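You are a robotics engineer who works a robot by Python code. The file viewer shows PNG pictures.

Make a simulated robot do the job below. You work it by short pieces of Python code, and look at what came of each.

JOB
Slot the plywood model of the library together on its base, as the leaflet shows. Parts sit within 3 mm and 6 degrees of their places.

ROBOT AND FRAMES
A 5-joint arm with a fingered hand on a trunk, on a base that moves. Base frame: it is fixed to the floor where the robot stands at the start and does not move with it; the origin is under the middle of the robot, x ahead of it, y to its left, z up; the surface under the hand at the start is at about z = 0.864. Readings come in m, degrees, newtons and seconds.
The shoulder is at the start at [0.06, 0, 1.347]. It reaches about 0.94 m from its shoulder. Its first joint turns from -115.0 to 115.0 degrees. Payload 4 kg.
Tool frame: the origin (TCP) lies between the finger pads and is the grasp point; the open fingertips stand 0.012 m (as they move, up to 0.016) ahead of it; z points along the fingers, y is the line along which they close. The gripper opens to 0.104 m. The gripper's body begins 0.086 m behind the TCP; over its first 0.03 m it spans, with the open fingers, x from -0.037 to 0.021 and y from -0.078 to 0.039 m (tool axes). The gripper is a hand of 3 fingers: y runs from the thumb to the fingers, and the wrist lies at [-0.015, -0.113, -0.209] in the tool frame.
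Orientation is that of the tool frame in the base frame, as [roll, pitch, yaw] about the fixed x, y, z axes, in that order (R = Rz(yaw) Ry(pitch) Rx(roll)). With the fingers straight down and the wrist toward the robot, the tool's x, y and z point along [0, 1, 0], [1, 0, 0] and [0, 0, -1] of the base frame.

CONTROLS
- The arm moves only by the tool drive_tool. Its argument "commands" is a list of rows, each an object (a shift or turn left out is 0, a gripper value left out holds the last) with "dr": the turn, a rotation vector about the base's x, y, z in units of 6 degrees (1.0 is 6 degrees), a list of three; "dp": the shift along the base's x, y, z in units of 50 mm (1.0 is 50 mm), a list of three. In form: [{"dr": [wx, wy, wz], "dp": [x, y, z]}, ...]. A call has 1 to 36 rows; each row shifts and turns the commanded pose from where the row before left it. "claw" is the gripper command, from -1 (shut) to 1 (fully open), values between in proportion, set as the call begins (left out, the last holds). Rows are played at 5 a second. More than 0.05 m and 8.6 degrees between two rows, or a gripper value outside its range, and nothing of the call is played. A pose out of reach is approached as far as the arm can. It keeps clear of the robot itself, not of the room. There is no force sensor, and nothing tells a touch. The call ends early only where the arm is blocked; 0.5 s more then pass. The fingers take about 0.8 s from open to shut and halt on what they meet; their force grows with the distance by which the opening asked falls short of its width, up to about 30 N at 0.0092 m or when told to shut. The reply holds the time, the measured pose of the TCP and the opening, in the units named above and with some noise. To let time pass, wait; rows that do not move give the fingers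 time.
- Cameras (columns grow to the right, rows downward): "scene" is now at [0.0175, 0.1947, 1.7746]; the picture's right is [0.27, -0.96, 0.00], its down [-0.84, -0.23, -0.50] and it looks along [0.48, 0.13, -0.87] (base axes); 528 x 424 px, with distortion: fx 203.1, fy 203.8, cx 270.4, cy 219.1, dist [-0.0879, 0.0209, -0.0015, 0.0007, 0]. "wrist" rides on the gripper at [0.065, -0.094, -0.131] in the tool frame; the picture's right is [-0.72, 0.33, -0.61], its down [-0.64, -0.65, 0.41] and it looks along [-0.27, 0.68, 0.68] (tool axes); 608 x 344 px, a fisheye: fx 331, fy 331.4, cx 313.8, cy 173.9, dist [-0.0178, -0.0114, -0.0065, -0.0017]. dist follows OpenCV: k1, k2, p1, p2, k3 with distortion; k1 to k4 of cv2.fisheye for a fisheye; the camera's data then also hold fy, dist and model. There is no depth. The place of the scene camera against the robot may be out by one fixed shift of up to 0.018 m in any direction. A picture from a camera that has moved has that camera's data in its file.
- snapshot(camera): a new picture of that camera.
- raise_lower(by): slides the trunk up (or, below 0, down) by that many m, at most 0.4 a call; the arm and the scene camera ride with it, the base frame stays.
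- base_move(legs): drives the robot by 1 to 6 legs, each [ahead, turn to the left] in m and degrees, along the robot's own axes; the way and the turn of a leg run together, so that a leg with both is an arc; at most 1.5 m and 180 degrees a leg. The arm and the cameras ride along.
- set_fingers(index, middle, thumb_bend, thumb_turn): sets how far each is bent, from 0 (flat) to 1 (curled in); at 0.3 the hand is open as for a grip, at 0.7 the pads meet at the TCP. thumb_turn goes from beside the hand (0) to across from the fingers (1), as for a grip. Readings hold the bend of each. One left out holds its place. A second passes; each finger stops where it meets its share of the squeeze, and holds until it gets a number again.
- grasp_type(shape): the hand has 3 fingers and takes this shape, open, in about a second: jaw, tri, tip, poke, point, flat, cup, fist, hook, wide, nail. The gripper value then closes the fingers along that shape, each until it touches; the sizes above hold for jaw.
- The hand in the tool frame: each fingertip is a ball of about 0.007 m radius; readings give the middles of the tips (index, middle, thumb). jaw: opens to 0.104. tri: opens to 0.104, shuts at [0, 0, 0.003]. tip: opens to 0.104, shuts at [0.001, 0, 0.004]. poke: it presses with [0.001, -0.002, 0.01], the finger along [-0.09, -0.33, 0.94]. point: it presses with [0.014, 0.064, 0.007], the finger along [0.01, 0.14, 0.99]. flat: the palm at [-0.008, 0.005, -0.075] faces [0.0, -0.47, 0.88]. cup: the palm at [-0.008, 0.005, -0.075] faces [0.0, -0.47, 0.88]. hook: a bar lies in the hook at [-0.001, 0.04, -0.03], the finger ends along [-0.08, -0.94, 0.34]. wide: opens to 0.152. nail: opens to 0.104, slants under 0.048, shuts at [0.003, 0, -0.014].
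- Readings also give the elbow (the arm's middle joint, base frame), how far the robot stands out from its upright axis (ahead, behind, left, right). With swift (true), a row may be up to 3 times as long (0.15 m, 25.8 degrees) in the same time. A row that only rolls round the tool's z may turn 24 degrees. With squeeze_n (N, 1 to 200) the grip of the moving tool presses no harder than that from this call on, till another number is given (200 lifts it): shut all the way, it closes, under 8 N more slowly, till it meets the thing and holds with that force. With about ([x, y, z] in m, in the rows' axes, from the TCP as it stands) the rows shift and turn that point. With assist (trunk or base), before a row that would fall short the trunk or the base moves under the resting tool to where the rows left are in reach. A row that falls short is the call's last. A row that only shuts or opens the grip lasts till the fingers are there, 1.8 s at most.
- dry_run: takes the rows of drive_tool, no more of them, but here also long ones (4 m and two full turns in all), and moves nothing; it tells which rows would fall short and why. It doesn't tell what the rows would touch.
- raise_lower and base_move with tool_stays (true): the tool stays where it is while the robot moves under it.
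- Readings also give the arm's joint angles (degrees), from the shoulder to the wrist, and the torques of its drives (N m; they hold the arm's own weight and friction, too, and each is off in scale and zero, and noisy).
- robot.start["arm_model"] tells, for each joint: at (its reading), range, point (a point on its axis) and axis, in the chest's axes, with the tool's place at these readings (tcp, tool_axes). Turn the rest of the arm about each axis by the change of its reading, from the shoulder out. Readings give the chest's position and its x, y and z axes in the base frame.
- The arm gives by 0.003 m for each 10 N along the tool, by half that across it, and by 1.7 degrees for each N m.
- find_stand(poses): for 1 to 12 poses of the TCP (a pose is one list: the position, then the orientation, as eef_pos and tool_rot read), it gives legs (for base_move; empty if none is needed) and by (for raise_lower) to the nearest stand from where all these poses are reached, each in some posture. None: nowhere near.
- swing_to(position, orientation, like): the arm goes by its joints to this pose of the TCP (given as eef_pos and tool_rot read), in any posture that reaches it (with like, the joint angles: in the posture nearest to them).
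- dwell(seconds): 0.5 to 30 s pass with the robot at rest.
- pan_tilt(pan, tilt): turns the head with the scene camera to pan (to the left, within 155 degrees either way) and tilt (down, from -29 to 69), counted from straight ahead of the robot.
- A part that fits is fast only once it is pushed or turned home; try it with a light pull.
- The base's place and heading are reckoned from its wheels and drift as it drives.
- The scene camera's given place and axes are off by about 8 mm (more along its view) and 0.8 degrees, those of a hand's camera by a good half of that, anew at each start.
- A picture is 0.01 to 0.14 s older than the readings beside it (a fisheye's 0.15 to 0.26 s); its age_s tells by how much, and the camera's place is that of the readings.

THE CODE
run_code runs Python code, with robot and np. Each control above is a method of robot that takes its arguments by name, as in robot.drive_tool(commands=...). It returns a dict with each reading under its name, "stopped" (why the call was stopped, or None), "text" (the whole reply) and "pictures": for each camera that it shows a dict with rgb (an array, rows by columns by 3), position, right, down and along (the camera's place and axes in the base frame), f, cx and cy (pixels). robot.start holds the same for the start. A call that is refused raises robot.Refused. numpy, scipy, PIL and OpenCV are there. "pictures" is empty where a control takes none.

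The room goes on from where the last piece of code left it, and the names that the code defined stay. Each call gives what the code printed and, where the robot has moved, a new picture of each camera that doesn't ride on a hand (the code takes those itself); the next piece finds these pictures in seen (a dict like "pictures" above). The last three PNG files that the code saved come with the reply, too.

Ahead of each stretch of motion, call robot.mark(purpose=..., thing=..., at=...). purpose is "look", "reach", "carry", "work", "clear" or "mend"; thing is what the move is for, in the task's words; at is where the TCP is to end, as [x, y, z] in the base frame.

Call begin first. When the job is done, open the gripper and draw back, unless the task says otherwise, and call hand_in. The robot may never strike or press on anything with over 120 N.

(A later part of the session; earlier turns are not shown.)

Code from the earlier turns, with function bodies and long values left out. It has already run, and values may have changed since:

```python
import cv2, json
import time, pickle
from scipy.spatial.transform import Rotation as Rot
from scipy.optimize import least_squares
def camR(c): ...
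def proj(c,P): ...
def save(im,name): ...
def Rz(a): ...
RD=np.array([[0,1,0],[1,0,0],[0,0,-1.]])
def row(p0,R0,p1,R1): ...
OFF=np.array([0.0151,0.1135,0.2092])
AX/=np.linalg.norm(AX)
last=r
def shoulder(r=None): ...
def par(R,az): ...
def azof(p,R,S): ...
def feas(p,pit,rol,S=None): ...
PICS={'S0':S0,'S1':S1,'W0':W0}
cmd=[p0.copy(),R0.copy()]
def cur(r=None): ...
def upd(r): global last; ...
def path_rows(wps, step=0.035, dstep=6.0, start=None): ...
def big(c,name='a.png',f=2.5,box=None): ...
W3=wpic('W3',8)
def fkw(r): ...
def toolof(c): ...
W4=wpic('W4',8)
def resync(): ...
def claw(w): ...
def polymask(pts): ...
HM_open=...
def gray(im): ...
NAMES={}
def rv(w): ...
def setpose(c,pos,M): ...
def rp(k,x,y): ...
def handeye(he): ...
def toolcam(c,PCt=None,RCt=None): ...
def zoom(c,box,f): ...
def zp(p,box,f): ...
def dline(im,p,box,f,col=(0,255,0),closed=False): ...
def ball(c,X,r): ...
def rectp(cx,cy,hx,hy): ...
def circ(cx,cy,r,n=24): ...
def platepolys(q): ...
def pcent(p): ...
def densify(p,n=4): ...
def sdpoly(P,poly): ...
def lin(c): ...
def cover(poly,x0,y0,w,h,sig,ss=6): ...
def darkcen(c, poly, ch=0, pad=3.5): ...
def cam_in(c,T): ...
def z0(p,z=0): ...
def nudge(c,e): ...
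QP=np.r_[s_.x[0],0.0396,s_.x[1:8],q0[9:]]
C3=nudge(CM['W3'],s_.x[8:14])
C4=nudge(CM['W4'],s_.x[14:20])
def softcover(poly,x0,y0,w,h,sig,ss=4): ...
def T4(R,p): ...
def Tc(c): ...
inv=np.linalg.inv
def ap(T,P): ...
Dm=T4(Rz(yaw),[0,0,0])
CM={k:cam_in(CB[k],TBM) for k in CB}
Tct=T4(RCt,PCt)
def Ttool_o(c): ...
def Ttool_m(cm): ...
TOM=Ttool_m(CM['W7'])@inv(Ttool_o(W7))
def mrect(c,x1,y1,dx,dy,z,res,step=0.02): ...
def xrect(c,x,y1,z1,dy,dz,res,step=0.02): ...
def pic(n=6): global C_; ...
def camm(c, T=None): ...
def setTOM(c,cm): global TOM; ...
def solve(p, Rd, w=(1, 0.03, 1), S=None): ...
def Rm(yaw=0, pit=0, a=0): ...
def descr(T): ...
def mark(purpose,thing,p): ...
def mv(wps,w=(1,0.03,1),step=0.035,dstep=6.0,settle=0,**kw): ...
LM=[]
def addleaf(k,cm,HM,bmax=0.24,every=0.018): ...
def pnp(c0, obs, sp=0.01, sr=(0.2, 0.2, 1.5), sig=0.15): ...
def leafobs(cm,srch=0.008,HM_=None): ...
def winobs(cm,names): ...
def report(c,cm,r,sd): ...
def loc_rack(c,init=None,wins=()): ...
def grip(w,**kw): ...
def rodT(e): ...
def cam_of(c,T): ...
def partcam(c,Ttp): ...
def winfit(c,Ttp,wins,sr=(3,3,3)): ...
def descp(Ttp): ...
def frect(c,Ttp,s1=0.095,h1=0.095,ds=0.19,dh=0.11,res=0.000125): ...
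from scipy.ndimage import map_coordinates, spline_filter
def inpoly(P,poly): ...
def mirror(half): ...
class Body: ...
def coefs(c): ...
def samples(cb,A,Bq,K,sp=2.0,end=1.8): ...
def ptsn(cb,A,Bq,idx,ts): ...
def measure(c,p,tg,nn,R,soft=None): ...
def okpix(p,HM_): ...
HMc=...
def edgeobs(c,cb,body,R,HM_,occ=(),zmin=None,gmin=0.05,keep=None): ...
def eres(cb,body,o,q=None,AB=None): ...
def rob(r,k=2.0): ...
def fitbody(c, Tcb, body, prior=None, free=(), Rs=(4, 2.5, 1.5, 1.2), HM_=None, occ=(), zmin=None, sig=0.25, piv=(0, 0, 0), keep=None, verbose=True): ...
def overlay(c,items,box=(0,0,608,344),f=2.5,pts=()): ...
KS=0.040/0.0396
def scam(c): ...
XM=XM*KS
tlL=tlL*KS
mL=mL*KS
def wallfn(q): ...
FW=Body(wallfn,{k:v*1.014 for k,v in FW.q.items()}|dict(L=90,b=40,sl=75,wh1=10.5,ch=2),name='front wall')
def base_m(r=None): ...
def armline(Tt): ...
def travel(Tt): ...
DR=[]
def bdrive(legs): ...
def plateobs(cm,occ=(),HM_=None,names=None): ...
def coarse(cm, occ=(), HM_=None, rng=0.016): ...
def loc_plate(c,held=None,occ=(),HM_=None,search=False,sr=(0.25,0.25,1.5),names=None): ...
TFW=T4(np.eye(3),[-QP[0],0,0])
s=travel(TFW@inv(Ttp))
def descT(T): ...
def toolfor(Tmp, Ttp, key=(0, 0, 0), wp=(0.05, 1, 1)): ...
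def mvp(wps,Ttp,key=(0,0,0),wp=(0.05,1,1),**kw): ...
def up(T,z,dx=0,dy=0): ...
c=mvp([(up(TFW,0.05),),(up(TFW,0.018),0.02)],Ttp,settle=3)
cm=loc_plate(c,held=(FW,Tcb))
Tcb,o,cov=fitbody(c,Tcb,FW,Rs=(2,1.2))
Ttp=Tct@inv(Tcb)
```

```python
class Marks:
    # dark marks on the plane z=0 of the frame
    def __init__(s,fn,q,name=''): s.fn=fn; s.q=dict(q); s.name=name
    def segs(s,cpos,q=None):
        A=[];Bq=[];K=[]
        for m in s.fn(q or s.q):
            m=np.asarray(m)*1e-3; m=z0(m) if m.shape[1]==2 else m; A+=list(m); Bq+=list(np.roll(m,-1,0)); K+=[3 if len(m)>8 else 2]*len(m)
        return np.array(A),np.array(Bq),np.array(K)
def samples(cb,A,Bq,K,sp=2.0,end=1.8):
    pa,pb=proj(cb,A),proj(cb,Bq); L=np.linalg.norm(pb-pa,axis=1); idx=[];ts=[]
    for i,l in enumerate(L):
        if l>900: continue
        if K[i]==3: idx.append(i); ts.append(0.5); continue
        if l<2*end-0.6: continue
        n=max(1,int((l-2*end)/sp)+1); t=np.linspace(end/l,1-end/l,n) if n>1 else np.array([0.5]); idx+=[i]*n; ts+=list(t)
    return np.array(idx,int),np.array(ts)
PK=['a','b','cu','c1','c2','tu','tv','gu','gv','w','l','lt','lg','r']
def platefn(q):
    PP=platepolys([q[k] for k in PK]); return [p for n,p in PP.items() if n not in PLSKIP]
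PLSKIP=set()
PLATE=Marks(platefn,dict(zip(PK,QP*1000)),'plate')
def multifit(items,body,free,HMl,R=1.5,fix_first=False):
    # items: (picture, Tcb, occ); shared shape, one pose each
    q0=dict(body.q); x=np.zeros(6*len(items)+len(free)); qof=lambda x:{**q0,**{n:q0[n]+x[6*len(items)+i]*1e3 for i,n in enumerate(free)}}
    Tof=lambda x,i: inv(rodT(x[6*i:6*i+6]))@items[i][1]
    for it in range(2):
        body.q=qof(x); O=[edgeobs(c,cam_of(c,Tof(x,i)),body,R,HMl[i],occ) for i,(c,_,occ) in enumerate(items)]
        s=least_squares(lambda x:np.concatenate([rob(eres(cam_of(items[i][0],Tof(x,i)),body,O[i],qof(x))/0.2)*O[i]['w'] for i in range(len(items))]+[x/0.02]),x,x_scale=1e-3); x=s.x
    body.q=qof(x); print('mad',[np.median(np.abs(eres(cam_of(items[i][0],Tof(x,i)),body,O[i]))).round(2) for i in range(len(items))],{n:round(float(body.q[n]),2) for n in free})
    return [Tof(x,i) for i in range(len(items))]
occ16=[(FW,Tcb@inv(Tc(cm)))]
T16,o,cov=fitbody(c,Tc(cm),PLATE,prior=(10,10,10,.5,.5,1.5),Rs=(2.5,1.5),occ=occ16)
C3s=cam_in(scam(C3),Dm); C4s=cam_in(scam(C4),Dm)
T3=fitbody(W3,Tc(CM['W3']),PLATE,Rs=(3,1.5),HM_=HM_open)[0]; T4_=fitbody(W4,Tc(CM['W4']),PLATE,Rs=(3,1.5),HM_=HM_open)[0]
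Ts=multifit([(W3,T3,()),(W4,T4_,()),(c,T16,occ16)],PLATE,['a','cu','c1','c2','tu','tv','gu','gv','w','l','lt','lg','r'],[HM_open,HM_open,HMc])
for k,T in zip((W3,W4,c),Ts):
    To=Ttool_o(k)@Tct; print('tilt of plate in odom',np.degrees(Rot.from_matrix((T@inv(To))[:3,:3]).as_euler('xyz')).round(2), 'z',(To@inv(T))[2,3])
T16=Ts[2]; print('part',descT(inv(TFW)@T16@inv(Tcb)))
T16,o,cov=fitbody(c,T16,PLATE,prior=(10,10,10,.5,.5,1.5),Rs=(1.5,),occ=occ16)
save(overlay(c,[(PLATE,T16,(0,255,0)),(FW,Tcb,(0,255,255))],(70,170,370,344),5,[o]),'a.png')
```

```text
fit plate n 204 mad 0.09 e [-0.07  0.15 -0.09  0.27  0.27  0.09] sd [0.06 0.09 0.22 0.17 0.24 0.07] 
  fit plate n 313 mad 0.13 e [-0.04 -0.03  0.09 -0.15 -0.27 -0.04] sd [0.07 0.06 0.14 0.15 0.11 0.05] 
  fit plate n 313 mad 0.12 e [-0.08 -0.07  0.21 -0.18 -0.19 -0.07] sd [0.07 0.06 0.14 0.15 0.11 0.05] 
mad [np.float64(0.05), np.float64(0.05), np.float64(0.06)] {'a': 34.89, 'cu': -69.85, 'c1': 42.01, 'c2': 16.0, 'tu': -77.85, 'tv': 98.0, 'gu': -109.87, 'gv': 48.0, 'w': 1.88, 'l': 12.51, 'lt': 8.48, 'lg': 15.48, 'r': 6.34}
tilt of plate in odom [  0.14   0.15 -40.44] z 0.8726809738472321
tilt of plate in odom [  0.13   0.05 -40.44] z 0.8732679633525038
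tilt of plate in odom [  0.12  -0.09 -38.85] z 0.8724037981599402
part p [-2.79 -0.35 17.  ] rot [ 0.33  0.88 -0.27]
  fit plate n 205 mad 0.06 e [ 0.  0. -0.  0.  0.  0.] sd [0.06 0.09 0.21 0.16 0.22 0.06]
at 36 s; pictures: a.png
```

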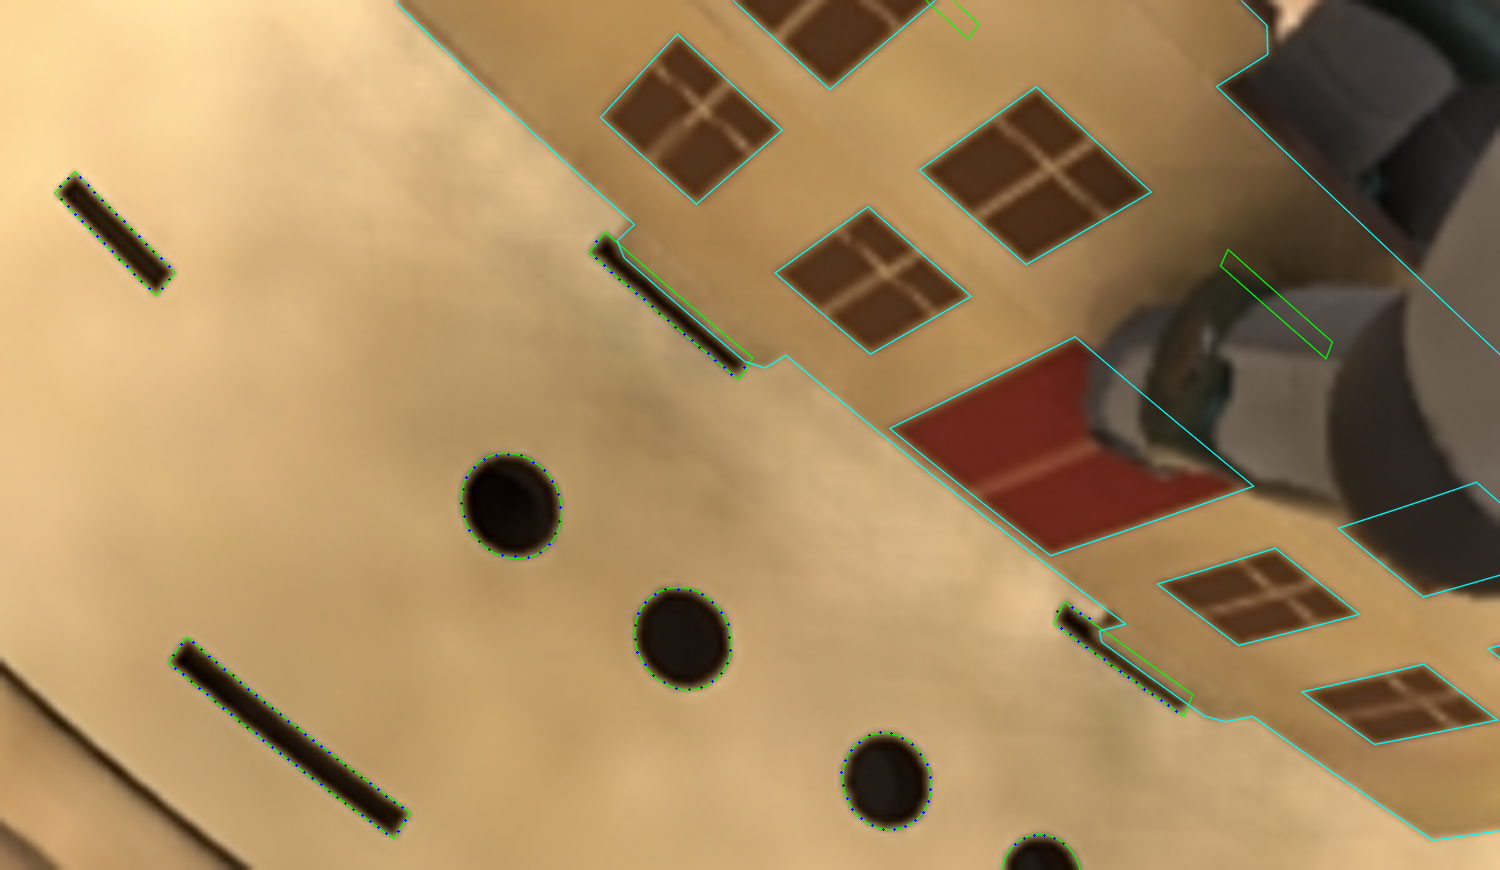

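```python
QP=np.array([PLATE.q[k] for k in PK])*1e-3; TFW=T4(np.eye(3),[-QP[0],0,0])
PLACED=[]   # (body, pose in model frame)
class H: body=FW; Tcb=Tcb; goal=TFW
def occs(Tcm,held=True):
    o=[(b,inv(T)) for b,T in PLACED]
    if held and H.body is not None: o.append((H.body,H.Tcb@inv(Tcm)))
    return o
def state(c,Rs=(6,3,1.5),search=False,HM_=None,hprior=(2,2,2,2,3,2),hRs=(2.5,1.2),zmin=False,v=True,pprior=(10,10,10,.25,.25,1.5)):
    cm=camm(c)
    if search: cm=coarse(cm,occs(Tc(cm)),HM_)
    T=Tc(cm)
    if H.body is not None:
        zm=None
        if zmin: zm=-(T@inv(H.Tcb))[2,3]+0.0015
        H.Tcb,H.o,_=fitbody(c,H.Tcb,H.body,prior=hprior,Rs=hRs,HM_=HM_,occ=[(b,inv(Tp)@T@inv(H.Tcb)) for b,Tp in PLACED],zmin=zm,verbose=v)
    T0=T
    for R in Rs:
        T,o,cov=fitbody(c,T,PLATE,prior=pprior,Rs=(R,),occ=occs(T),HM_=HM_,verbose=(v and R==Rs[-1]))
        if R!=Rs[-1]:
            # keep gravity from the readings for the next round
            d=Rot.from_matrix(T[:3,:3]@T0[:3,:3].T).as_rotvec(); k=np.array([-0.07,0,0]); Q=rv([-d[0],-d[1],0]); T=T4(Q,k-Q@k)@T
    H.po=o; cm=cam_of(c,T); CM[c['name']]=cm; Tt=Ttool_m(cm)
    if 'aim' in c: print('  tool',descr(Tt),'vis-aim',((Tt[:3,3]-c['aim'][:3,3])*1000).round(2),np.degrees(Rot.from_matrix(Tt[:3,:3]@c['aim'][:3,:3].T).as_rotvec()).round(2),'vis-read',((Tt[:3,3]-Ttool_m(camm(c))[:3,3])*1000).round(2))
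    setTOM(c,cm)
    if H.body is not None:
        H.Ttp=Tct@inv(H.Tcb); H.T=T@inv(H.Tcb); print('  ',descp(H.Ttp)); print('   PART vs goal',descT(T4(H.T[:3,:3]@H.goal[:3,:3].T,H.T[:3,3]-H.goal[:3,3])))
    return cm
def view(c,box=(70,120,420,344),f=4,name='a.png'):
    it=[(PLATE,Tc(CM[c['name']]),(0,255,0))]+([(H.body,H.Tcb,(0,255,255))] if H.body is not None else [])
    save(overlay(c,it,box,f),name)
setTOM(c,cam_of(c,T16)); H.Ttp=Ttp
c=mvp([(up(TFW,0.0112),0.004)],H.Ttp,key=(0,0,-0.008),settle=4); cm=state(c)
```

```text
part turn left [0.14 0.   0.  ]
W17 t 36.9   | rd-cmd [-0.25  1.03  1.61] [-0.01 -0.29  0.14] res [-0.  0. -0.] open 0.0 tq [-0.35, -14.27, -2.94, -0.86, 0.04]
  fit front wall n 904 mad 0.12 e [-0.06  0.01  0.01  0.01  0.05 -0.01] sd [0.03 0.03 0.04 0.03 0.03 0.02] 
  fit plate n 197 mad 0.07 e [-0.01  0.   -0.08 -0.05  0.09 -0.  ] sd [0.06 0.08 0.17 0.14 0.17 0.06] 
  tool p [-33.98   6.62  64.37] yaw 2.85 pit 3.56 a -0.94 vis-aim [-0.56  0.46  0.92] [ 0.04 -0.38  0.1 ] vis-read [-0.31 -0.57 -0.68]
   in hand (fwd,left,up) [ -4.72  -5.22 -52.15] rot xyz [ 1.03  3.25 -2.74]
   PART vs goal p [-0.26  0.49 12.12] rot [ 0.19 -0.33  0.09]
at 37 s; pictures: scene
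```

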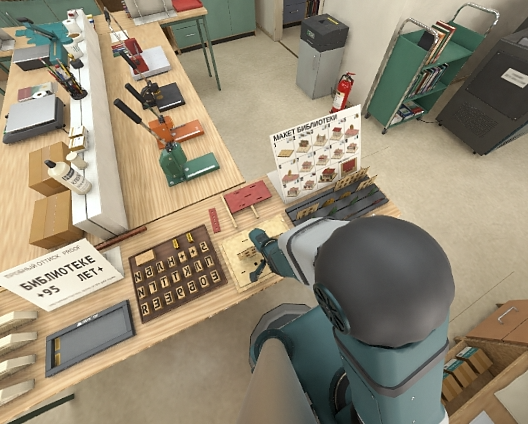

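```python
c=mvp([(up(TFW,0.0092),0.002)],H.Ttp,key=(0,0,-0.008),settle=4); cm=state(c,Rs=(3,1.5))
for k in ('W16','W17','W18'):
    cc=PICS[k]; Tv=Ttool_m(CM[k]) if k!='W16' else T16@inv(Tct)
    print(k,'vis',(Tv[:3,3]*1e3).round(2),'cam',(ap(TOM,toolof(cc)[0])*1e3).round(2),'eef',(ap(TOM,cur(cc['r'])[0])*1e3).round(2),'fk',(ap(TOM,fkw(cc['r'])[0])*1e3).round(2),'aim',(cc['aim'][:3,3]*1e3).round(2),cc['r']['joint angles'],cc['r']['chest position'])
view(c)
```

```text
part turn left [0.2 0.  0. ]
W18 t 38.2   | rd-cmd [1.76 0.98 0.72] [-0.08 -0.44 -0.06] res [ 0. -0. -0.] open 0.0 tq [-0.33, -14.3, -3.0, -0.85, 0.05]
  fit front wall n 905 mad 0.11 e [-0.   -0.08 -0.01  0.01  0.01  0.2 ] sd [0.03 0.03 0.04 0.03 0.03 0.02] 
  fit plate n 193 mad 0.07 e [-0.01 -0.    0.09 -0.06 -0.05 -0.01] sd [0.06 0.08 0.18 0.14 0.17 0.06] 
  tool p [-32.26   6.31  62.07] yaw 2.84 pit 3.62 a -0.95 vis-aim [1.15 0.22 0.63] [-0.02 -0.38  0.07] vis-read [-0.61 -0.76 -0.09]
   in hand (fwd,left,up) [ -4.73  -5.3  -52.16] rot xyz [ 1.05  3.26 -2.54]
   PART vs goal p [1.5  0.08 9.81] rot [ 0.19 -0.38  0.28]
W16 vis [-35.32   5.65  69.25] cam [-36.25   4.3   68.47] eef [-37.44   3.91  68.03] fk [-38.31   5.19  68.51] aim [-33.33   6.2   70.13] [-90.5, 32.6, 0.0, 132.6, 0.0, -24.4, -1.2] [-0.0782, 0.041, 1.2142]
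W17 vis [-33.98   6.62  64.37] cam [-34.59   5.85  64.29] eef [-36.04   4.85  64.83] fk [-36.21   5.89  63.72] aim [-33.42   6.16  63.45] [-90.6, 33.8, 0.0, 132.7, 0.0, -26.9, -1.5] [-0.0782, 0.041, 1.2142]
W18 vis [-32.26   6.31  62.07] cam [-32.26   6.31  62.07] eef [-32.92   5.69  62.25] fk [-34.96   5.95  60.71] aim [-33.41   6.09  61.44] [-90.6, 34.4, 0.0, 132.3, 0.0, -27.0, -1.6] [-0.0782, 0.0411, 1.2142]
at 38 s; pictures: scene, a.png
```

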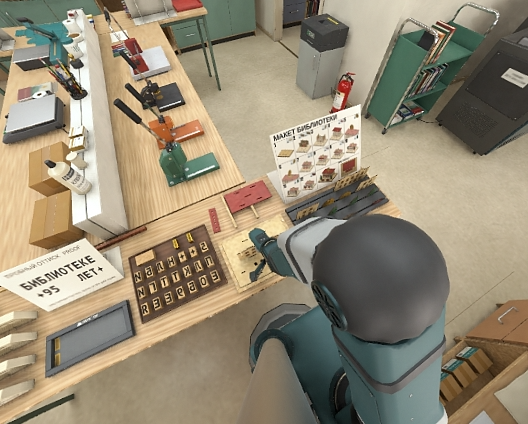

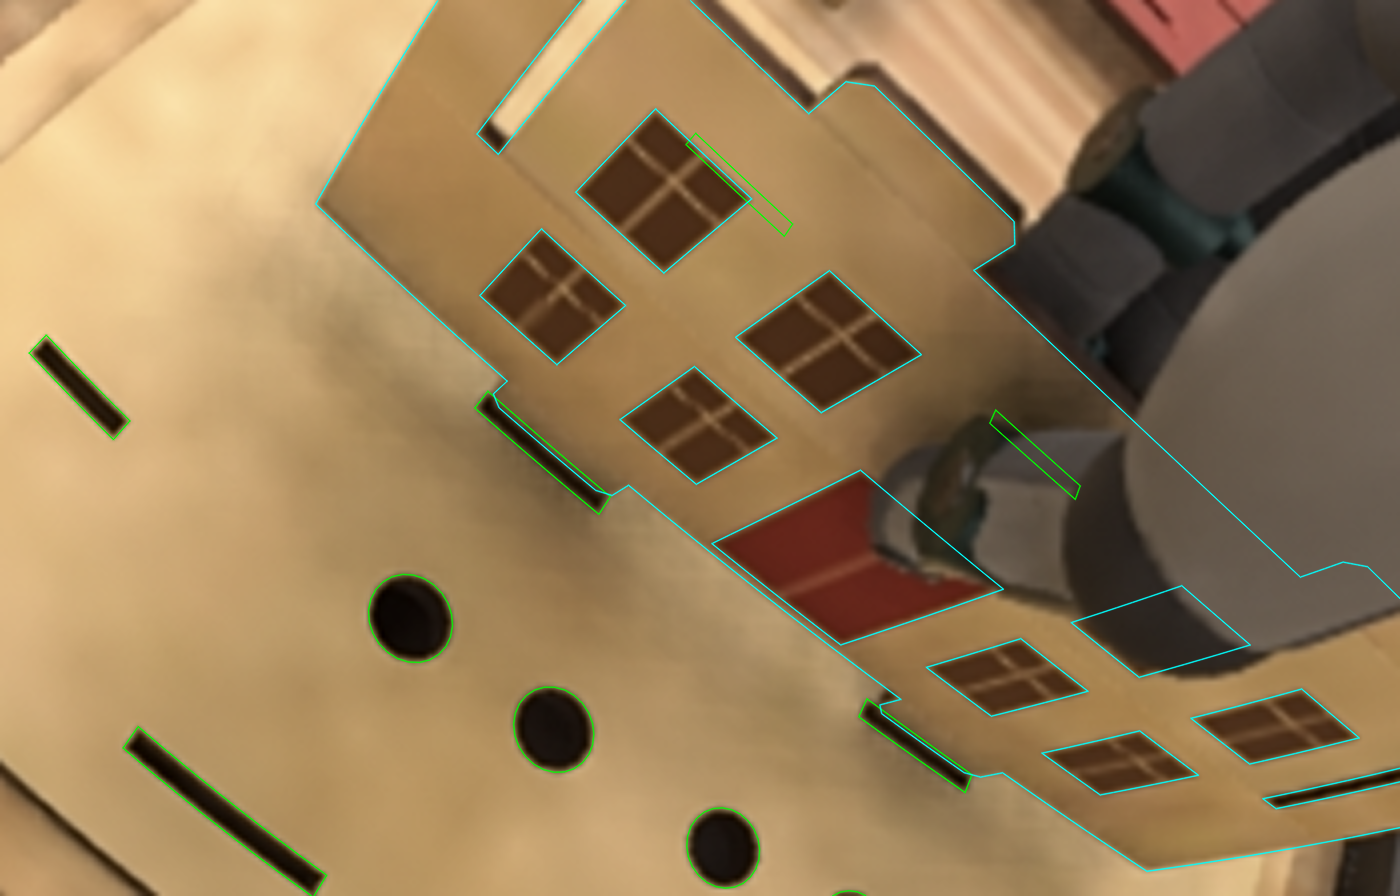

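```python
def shift(d,n=1,settle=4,dpit=0,drol=0,**kw):
    p,R=cmd; S=shoulder(); pit,rol=par(R,azof(p,R,S)); R0_=feas(p,pit,rol,S); dp=inv(TOM)[:3,:3]@(np.array(d,float)*1e-3); rows=[]; pp,RR=p,R0_
    for k in range(1,n+1):
        p1=p+dp*k/n; R1=feas(p1,pit+dpit*k/n,rol+drol*k/n,S); rows.append(row(pp,RR,p1,R1)); pp,RR=p1,R1
    aim=TOM@T4(RR@R0_.T@R,pp); j0=np.array(last['joint angles'])
    r=upd(robot.drive_tool(commands=rows+[{'dp':[0,0,0]}]*settle,**kw)); c=pic(); c['aim']=aim
    print(c['name'],'t',r['time'],r['stopped'] or '',[l for l in r['text'].split('\n') if 'short' in l or 'block' in l] or '','shift',np.round(d,2),'dJ',(np.array(r['joint angles'])-j0)[[0,1,3,5,6]].round(1),'tq',[r['joint torques'][i] for i in (0,1,3,5,6)]); return c
c=shift([-1.45,0,0]); cm=state(c,Rs=(3,1.5),v=False)
```

```text
W19 t 39.3   shift [-1.45  0.    0.  ] dJ [ 0.   0.   0.1 -0.1  0.1] tq [-0.33, -14.26, -2.93, -0.86, 0.06]
  tool p [-32.96   6.88  61.79] yaw 2.89 pit 3.60 a -0.88 vis-aim [ 0.75  0.57 -0.28] [0.07 0.02 0.05] vis-read [-0.78  0.8   0.97]
   in hand (fwd,left,up) [ -4.74  -5.3  -52.14] rot xyz [ 1.04  3.26 -2.54]
   PART vs goal p [0.77 0.71 9.54] rot [ 0.25 -0.35  0.33]
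at 39 s; pictures: scene
```

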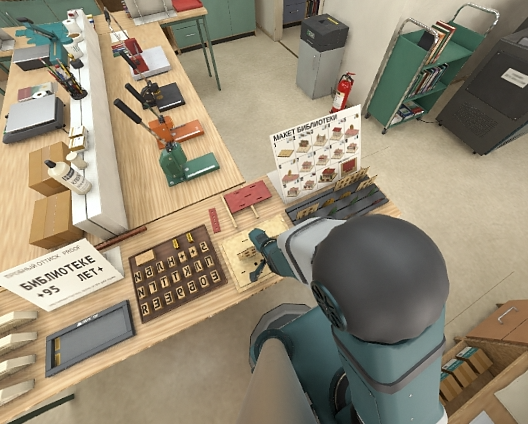

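```python
import re
r=robot.dry_run(commands=[{'dp':[0,0,0]}]); print({k:v for k,v in r.items() if k!='pictures'})
p,R=cur(); print('eef tips',p+np.array(last['fingertips'])@R.T); p,R=cmd; print('cam tips',p+np.array(last['fingertips'])@R.T); p,R=fkw(last); print('fk tips',p+np.array(last['fingertips'])@R.T)
print(last['text'])
```

```text
{'stopped': None, 'text': 'every row is in reach\nfingertips at the last pose, as now bent (base frame): [[0.306, 0.316, 0.932], [0.318, 0.303, 0.931], [0.301, 0.305, 0.932]]', 'every row is in reach': '', 'fingertips at the last pose, as now bent (base frame)': [[0.306, 0.316, 0.932], [0.318, 0.303, 0.931], [0.301, 0.305, 0.932]]}
eef tips [[0.3057 0.3151 0.9318]
 [0.3174 0.3019 0.9309]
 [0.3003 0.3031 0.932 ]]
cam tips [[0.3074 0.3171 0.9319]
 [0.3192 0.304  0.931 ]
 [0.3021 0.3052 0.9321]]
fk tips [[0.3048 0.3149 0.9316]
 [0.3166 0.3018 0.9307]
 [0.2995 0.303  0.9318]]
time: 39.3
eef_pos: [0.3052, 0.308, 0.934]
tool_rot: [176.7, 1.0, 131.7]
opening: 0.0
shape: jaw
bend: [0.71, 0.7, 0.7, 1.0]
fingertips: [[0.005, 0.0049, 0.0024], [-0.0126, 0.0049, 0.0036], [-0.0004, -0.007, 0.0016]]
joint angles: [-90.6, 34.4, 0.0, 132.4, 0.0, -27.1, -1.5]
joint torques: [-0.33, -14.26, -1.19, -2.93, -0.08, -0.86, 0.06]
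elbow: [0.1296, 0.1414, 1.4758]
joints allow a turn about the tool's z of: [0.0, 0.0]
trunk travel left (down, up): [-0.728, 0.262]
robot x, y, heading: [-0.0786, 0.0431, -50.1]
stands out: [0.286, 0.286, 0.51, 0.326]
chest position: [-0.0782, 0.0411, 1.2142]
chest axes: [[0.6419, -0.7668, 0.0], [0.7668, 0.6419, -0.0002], [0.0002, 0.0002, 1.0]]
head pan, tilt: [62.1, 63.9]
at 39 s; pictures: scene
```

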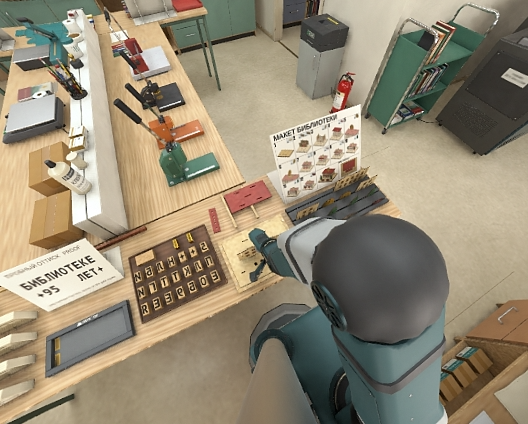

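```python
KEY='fingertips at the last pose, as now bent (base frame)'
def aimpos():
    f=lambda d: np.array(robot.dry_run(commands=[{'dp':list(np.array(d)/0.05)}])[KEY])
    b=f([0,0,0]); lo=np.zeros(3); hi=np.full(3,0.001)
    for _ in range(5):
        m=(lo+hi)/2; ch=f(m)[2]>b[2]+1e-4; hi=np.where(ch,m,hi); lo=np.where(ch,lo,m)
    return b[2]+0.0005-(lo+hi)/2
t0=time.time(); a0=aimpos(); print(a0,time.time()-t0)
v0=Ttool_m(cm)[:3,3]
c=shift([-0.77,-0.5,-0.3]); cm=state(c,Rs=(3,1.5),v=False)
a1=aimpos(); print('aim moved',TOM[:3,:3]@(a1-a0)*1000,last['fingertips'])
```

```text
[0.3012 0.3045 0.9325] 0.5070254802703857
W20 t 40.4   shift [-0.77 -0.5  -0.3 ] dJ [ 0.1 -0.2  0.   0.7  0.1] tq [-0.42, -14.47, -3.0, -0.88, 0.04]
  tool p [-34.38   5.78  61.94] yaw 2.76 pit 3.11 a -0.82 vis-aim [-0.64 -0.6   0.44] [ 0.03  0.5  -0.06] vis-read [ 1.08 -0.42  0.45]
   in hand (fwd,left,up) [ -4.76  -5.29 -52.15] rot xyz [ 1.06  3.29 -2.54]
   PART vs goal p [-1.12 -0.35  9.68] rot [0.3  0.17 0.21]
aim moved [-0.7862 -0.5283 -0.3175] [[0.005, 0.0049, 0.0024], [-0.0126, 0.0049, 0.0036], [-0.0004, -0.007, 0.0016]]
at 40 s; pictures: scene
```

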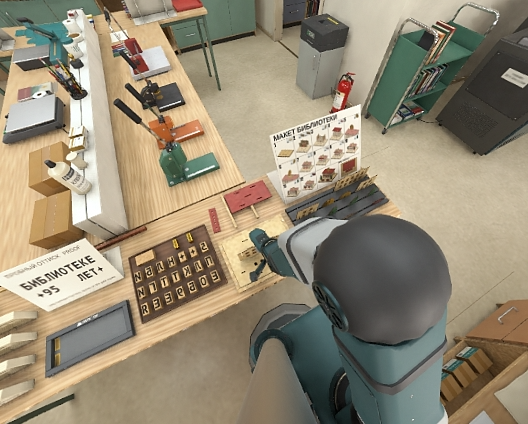

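```python
def trunk(dz,wait=0):
    j0=np.array(last['joint angles']); aim=T4(np.eye(3),[0,0,dz*1e-3])@TOM@T4(cmd[1],cmd[0]); z0_=last['chest position'][2]
    r=upd(robot.raise_lower(by=float(dz*1e-3)))
    if wait: r=upd(robot.dwell(seconds=wait))
    c=pic(); c['aim']=aim
    print(c['name'],'t',r['time'],r['stopped'] or '',[l for l in r['text'].split('\n') if 'short' in l or 'block' in l] or '','trunk',dz,'read %.1f'%((r['chest position'][2]-z0_)*1e3),'dJ',(np.array(r['joint angles'])-j0)[[0,1,3,5,6]].round(1),'tq',[r['joint torques'][i] for i in (0,1,3,5,6)]); return c
c=trunk(-1.0); cm=state(c,Rs=(3,1.5),v=False)
a2=aimpos(); print('aim moved',TOM[:3,:3]@(a2-a1)*1000,last['fingertips'])
```

```text
W21 t 40.9   trunk -1.0 read 0.0 dJ [ 0.   0.   0.  -0.1  0. ] tq [-0.31, -14.03, -2.74, -0.89, 0.07]
  tool p [-34.25   5.86  62.03] yaw 2.72 pit 3.16 a -0.79 vis-aim [0.12 0.09 1.09] [ 0.03 -0.05 -0.04] vis-read [ 0.09  0.02 -0.09]
   in hand (fwd,left,up) [ -4.76  -5.29 -52.14] rot xyz [ 1.06  3.28 -2.53]
   PART vs goal p [-0.96 -0.23  9.78] rot [0.34 0.11 0.17]
aim moved [-1.0187  0.1807 -0.0984] [[0.005, 0.0049, 0.0024], [-0.0126, 0.0049, 0.0036], [-0.0004, -0.007, 0.0016]]
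at 41 s; pictures: scene
```

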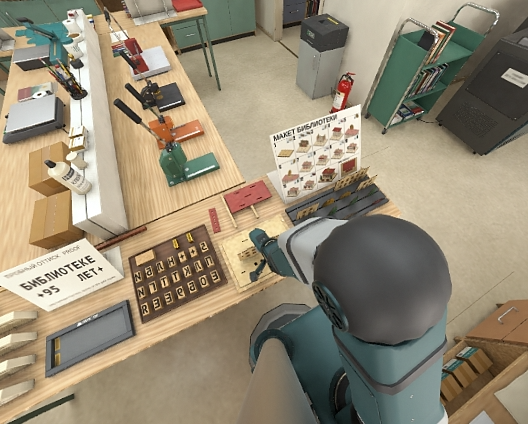

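```python
c=shift([0.96,0.23,-0.5]); cm=state(c,Rs=(3,1.5),v=False)
a3=aimpos(); print('aim moved',TOM[:3,:3]@(a3-a2)*1000,last['fingertips'])
```

```text
W22 t 42.0   shift [ 0.96  0.23 -0.5 ] dJ [-0.1  0.2 -0.1  0.   0. ] tq [-0.29, -13.97, -2.91, -0.86, 0.07]
  tool p [-33.81   6.31  61.5 ] yaw 2.74 pit 3.25 a -0.86 vis-aim [-0.52  0.22 -0.03] [-0.07 -0.09 -0.  ] vis-read [-0.6  -0.2  -0.15]
   in hand (fwd,left,up) [ -4.75  -5.3  -52.15] rot xyz [ 1.05  3.28 -2.54]
   PART vs goal p [-0.42  0.15  9.25] rot [0.27 0.02 0.18]
aim moved [ 0.9762  0.2593 -0.4925] [[0.005, 0.0049, 0.0024], [-0.0126, 0.0049, 0.0036], [-0.0004, -0.007, 0.0016]]
at 42 s; pictures: scene
```

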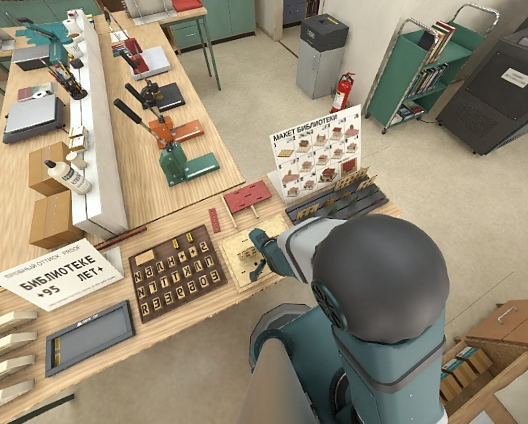

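```python
def track(pts,settle=3,**kw):
    # pts: offsets (mm, model axes) from the present aim, one per row
    p,R=cmd; S=shoulder(); pit,rol=par(R,azof(p,R,S)); R0_=feas(p,pit,rol,S); rows=[]; pp,RR=p,R0_
    for d in pts:
        p1=p+inv(TOM)[:3,:3]@(np.array(d[:3],float)*1e-3); R1=feas(p1,pit+(d[3] if len(d)>3 else 0),rol+(d[4] if len(d)>4 else 0),S); rows.append(row(pp,RR,p1,R1)); pp,RR=p1,R1
    aim=TOM@T4(RR@R0_.T@R,pp); j0=np.array(last['joint angles'])
    r=upd(robot.drive_tool(commands=rows+[{'dp':[0,0,0]}]*settle,**kw)); c=pic(); c['aim']=aim
    print(c['name'],'t',r['time'],r['stopped'] or '',[l for l in r['text'].split('\n') if 'short' in l or 'block' in l] or '','to',np.round(pts[-1],2),'dJ',(np.array(r['joint angles'])-j0)[[0,1,3,5,6]].round(1),'tq',[r['joint torques'][i] for i in (0,1,3,5,6)]); return c
def wig(cen,za,zb,amp,dirn=(1,0),cycles=1.5,per=6):
    n=int(cycles*per); d=np.array(dirn,float)
    return [np.r_[np.array(cen)+d*amp*np.sin(2*np.pi*k/per),za+(zb-za)*k/n] for k in range(n+1)]
c=track(wig((0.35,-0.1),-1.2,-3.6,0.9)); cm=state(c,Rs=(3,1.5),v=False,zmin=True); view(c)
```

```text
W23 t 44.7   to [ 0.35 -0.1  -3.6 ] dJ [ 0.   0.7 -0.3 -0.5  0. ] tq [-0.41, -14.23, -2.87, -0.88, 0.05]
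  tool p [-32.91   6.54  57.27] yaw 2.70 pit 3.22 a -0.91 vis-aim [ 0.55  0.33 -0.63] [-0.05  0.02 -0.04] vis-read [ 0.72  1.56 -0.16]
   in hand (fwd,left,up) [ -5.14  -5.37 -52.13] rot xyz [ 0.96  3.71 -2.63]
   PART vs goal p [0.07 0.25 5.03] rot [0.12 0.47 0.04]
at 45 s; pictures: scene, a.png
```

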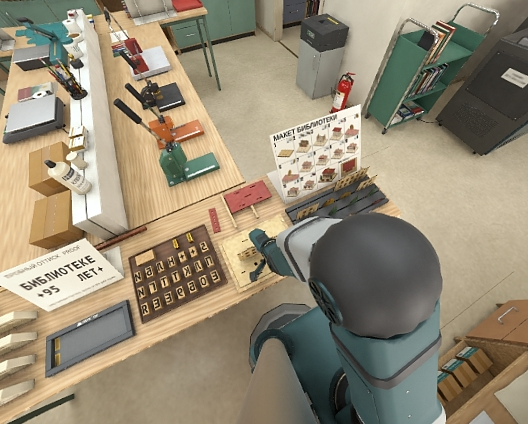

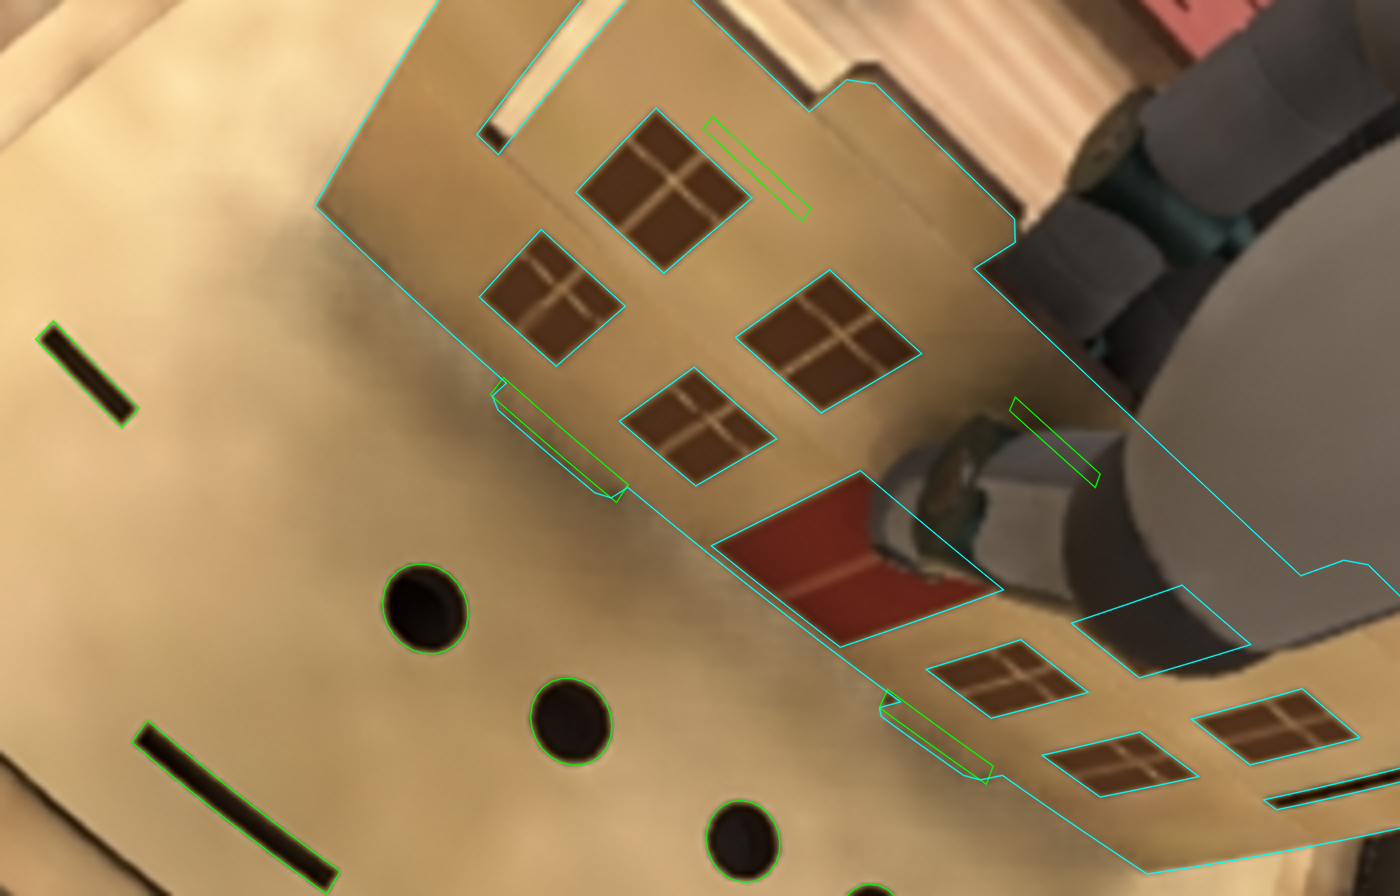

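```python
mark('work','front wall',Ttool_m(cm)[:3,3]-[0,0,0.005])
c=shift([-0.3,-0.2,-6.3],n=3,settle=3); cm=state(c,Rs=(3,1.5),v=False,zmin=True)
```

```text
W24 t 46.0   shift [-0.3 -0.2 -6.3] dJ [ 0.   1.  -0.4 -0.7  0. ] tq [0.11, -12.14, -1.6, -0.27, -0.02]
  tool p [-32.29   6.79  52.43] yaw 2.76 pit 3.15 a -0.84 vis-aim [0.92 0.45 1.46] [0.07 0.08 0.09] vis-read [-0.42 -1.45 -0.39]
   in hand (fwd,left,up) [ -5.91  -6.29 -51.64] rot xyz [ 0.82  4.44 -2.93]
   PART vs goal p [-0.13 -0.4   0.64] rot [ 0.04  1.27 -0.19]
at 46 s; pictures: scene
```

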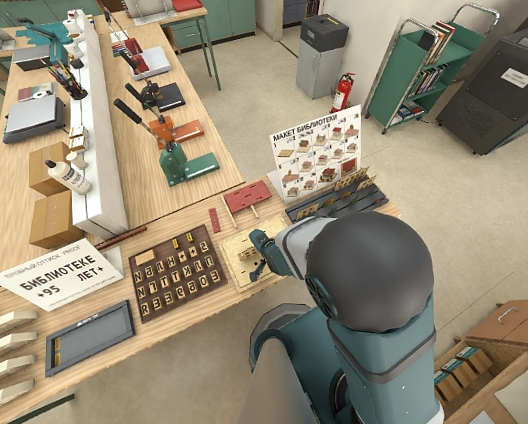

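```python
c=shift([-1.0,0,-2.0],n=1,settle=3); cm=state(c,Rs=(3,1.5),v=False,zmin=True); big(c,'a.png',4,(100,120,440,344))
```

```text
W25 t 46.9   shift [-1.  0. -2.] dJ [ 0.1  0.1  0.2 -0.4 -0.1] tq [0.85, -10.01, -0.19, 0.37, -0.13]
  tool p [-33.11   6.61  52.15] yaw 2.77 pit 3.27 a -0.84 vis-aim [ 0.18 -0.18  1.72] [ 0.01 -0.12  0.01] vis-read [ 1.14  1.88 -0.26]
   in hand (fwd,left,up) [ -5.22  -6.13 -51.41] rot xyz [ 0.83  3.67 -2.95]
   PART vs goal p [-0.17 -0.37  0.62] rot [ 0.07  0.38 -0.2 ]
at 47 s; pictures: scene, a.png
```

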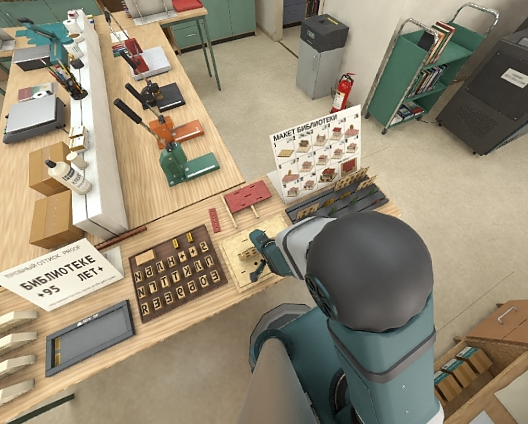

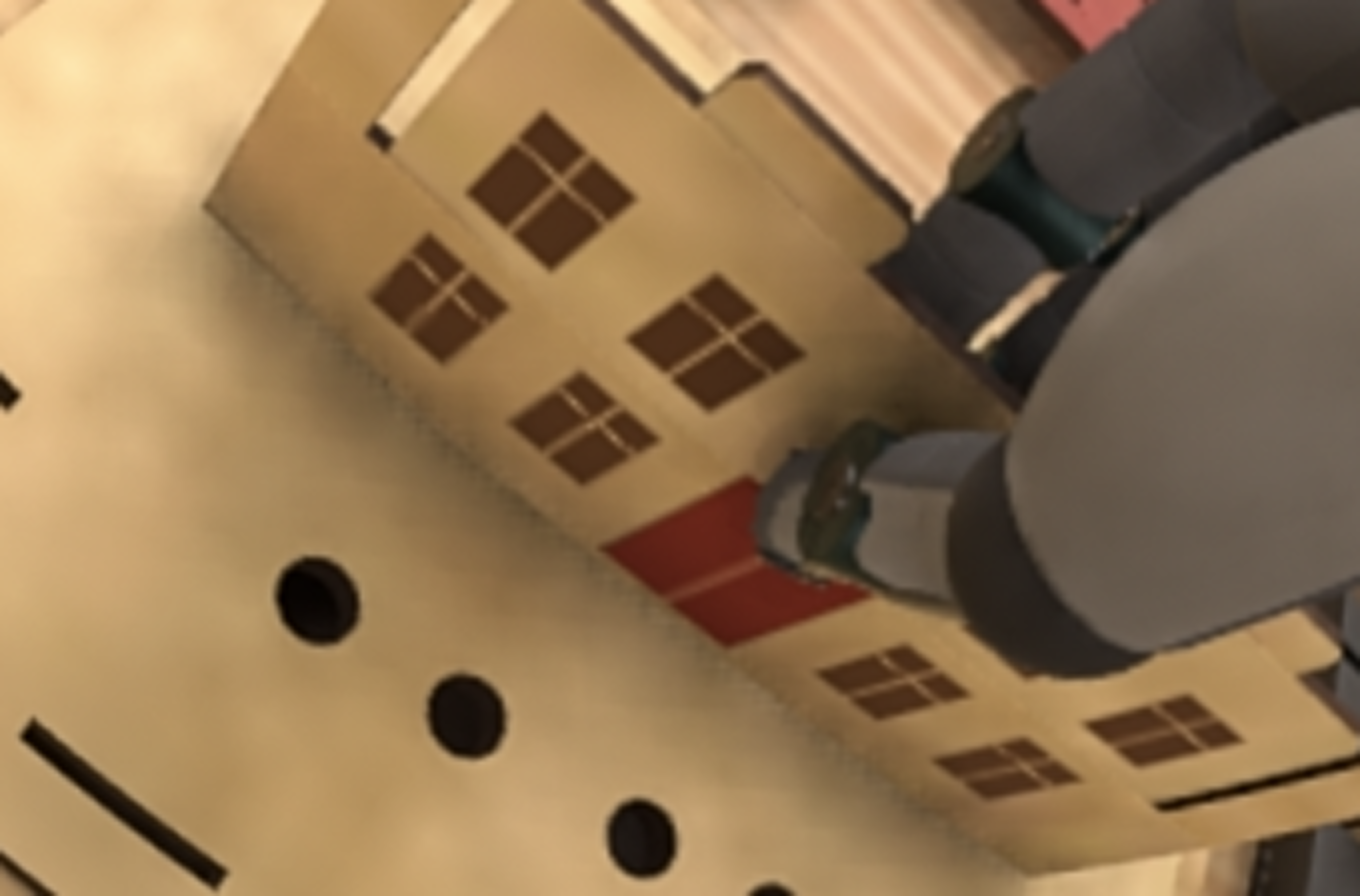

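```python
FW.q['dz0']=0
TFWp=H.T.copy(); tool=Ttool_m(cm)
def inhand(fwd,left,upz,rx,ry,rz): return T4(RD.T,[0,0,0])@T4(rv(np.radians([rx,ry,rz])),np.array([fwd,left,upz])*1e-3)
def release(w,wps,hold=2,**kw):
    L=[solve(np.array(x[0],float),x[1],(1,1,1))[0]+tuple(x[2:3]) for x in wps]; rows,pp,RR=path_rows(L,kw.pop('step',0.035))
    r=upd(robot.drive_tool(commands=[{'dp':[0,0,0]}]*hold+rows+[{'dp':[0,0,0]}]*kw.pop('settle',1),claw=claw(w),**kw)); c=pic(); c['aim']=TOM@T4(RR,pp)
    print(c['name'],'t',r['time'],r['stopped'] or '',[l for l in r['text'].split('\n') if 'short' in l or 'block' in l] or '','open',r['opening']); return c
mark('clear','front wall',[0.03,0.006,0.135])
c=release(0.02,[(tool[:3,3]+[0,0,0.055],tool[:3,:3],0.02),([0.0,0.006,0.135],Rm(2.6,2,-0.8))],hold=3,settle=2)
PLACED.append((FW,TFWp)); H.body=None
HMo=polymask([(685,650),(710,600),(800,590),(730,520),(730,490),(770,430),(850,330),(1060,190),(1200,200),(1520,300),(1520,860),(1300,860),(1200,640),(930,780),(860,760),(720,720)])
cm=state(c,HM_=HMo)
Tw,o,cov=fitbody(c,inv(TFWp)@Tc(cm),FW,HM_=HMo,zmin=0.002); print('front wall',descT(Tc(cm)@inv(Tw)))
big(c,'a.png',2)
```

```text
W26 t 49.8   open 0.0224
  fit plate n 124 mad 0.09 e [ 0.01 -0.   -0.02  0.02 -0.05  0.  ] sd [0.11 0.09 0.3  0.16 0.2  0.06] 
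  tool p [ -2.11   7.25 131.61] yaw 2.64 pit 1.82 a -0.91 vis-aim [-2.11  1.25 -3.39] [-0.05  0.18  0.08] vis-read [-1.73  0.16 -0.16]
  fit front wall n 424 mad 0.08 e [-0.14 -0.04 -0.11 -0.15 -0.01 -0.07] sd [0.06 0.08 0.22 0.1  0.05 0.04] 
front wall p [-35.2   -0.41   0.51] rot [-0.08  0.37 -0.27]
at 50 s; pictures: scene, a.png
```

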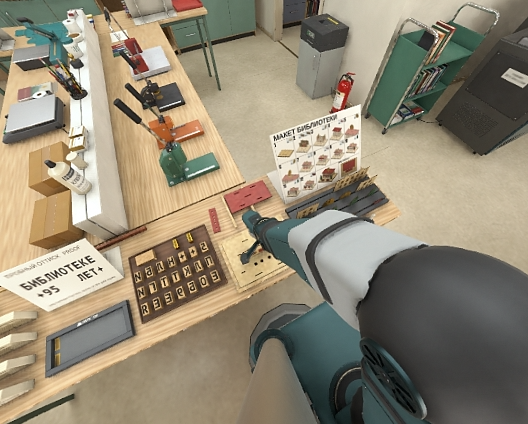

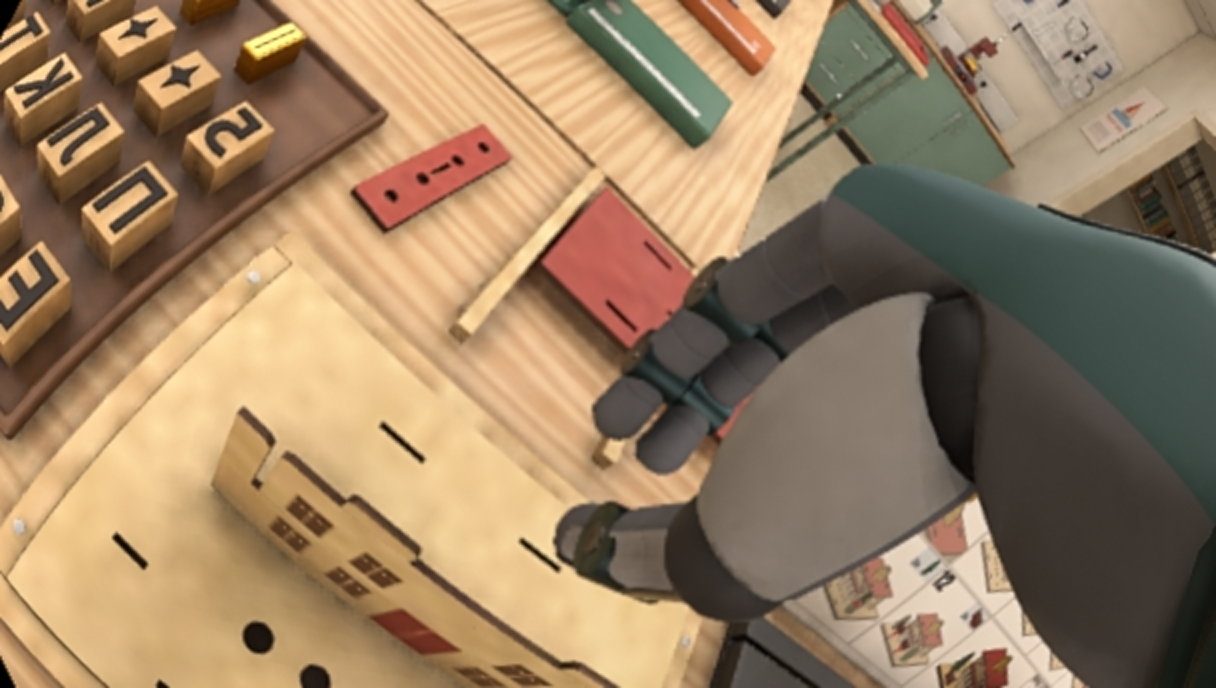

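```python
PLACED[0]=(FW,Tc(cm)@inv(Tw))
BW=Body(wallfn,FW.q|dict(five=1,s1=56,s2=28),name='back wall')
TBWr=T4(rv(np.radians([0,1.7,-0.15])),[0.0665,XM[NAMES['b3']][1],0.0003]); print(descT(TBWr))
TtpN=inhand(-3.7,-3,-52,0,3.0,-2.5)
Tg=TBWr@inv(TtpN); print(descr(Tg))
mark('reach','back wall',Tg[:3,3])
c=bdrive([[travel(Tg),0]])
HM=HMo
cm=camm(c); obs=leafobs(cm,srch=0.014); print(len(obs)); big(c,'a.png',2)
if len(obs)>5:
    cm,r_,sd=pnp(cm,obs); report(c,cm,r_,sd); print('odom err',(Ttool_m(cm)[:3,3]-Ttool_m(camm(c))[:3,3])*1e3); setTOM(c,cm); print(base_m())
```

```text
p [  66.5  -496.53    0.3 ] rot [ 0.    1.7  -0.15]
p [  68.89 -493.44   52.37] yaw 2.35 pit 1.30 a 0.01
travel 0.5125 wrist radial 0.442 azimuth 2.36
W27 t 52.9   base [ -0.5      0.0408 -89.0373] -> [ -0.4897  -0.4748 -88.452 ]
27
 vis p [  11.6  -508.72  132.72] yaw 3.21 pit 1.93 a -0.73 n 27 med 0.15 sd [0.46 0.88 0.74 0.09 0.16 0.14]
odom err [ 2.3705 -6.062   2.834 ]
(np.float64(-0.4877822060134865), np.float64(-0.48154740724508777), np.float64(-88.39370889905946))
at 53 s; pictures: scene, a.png
```

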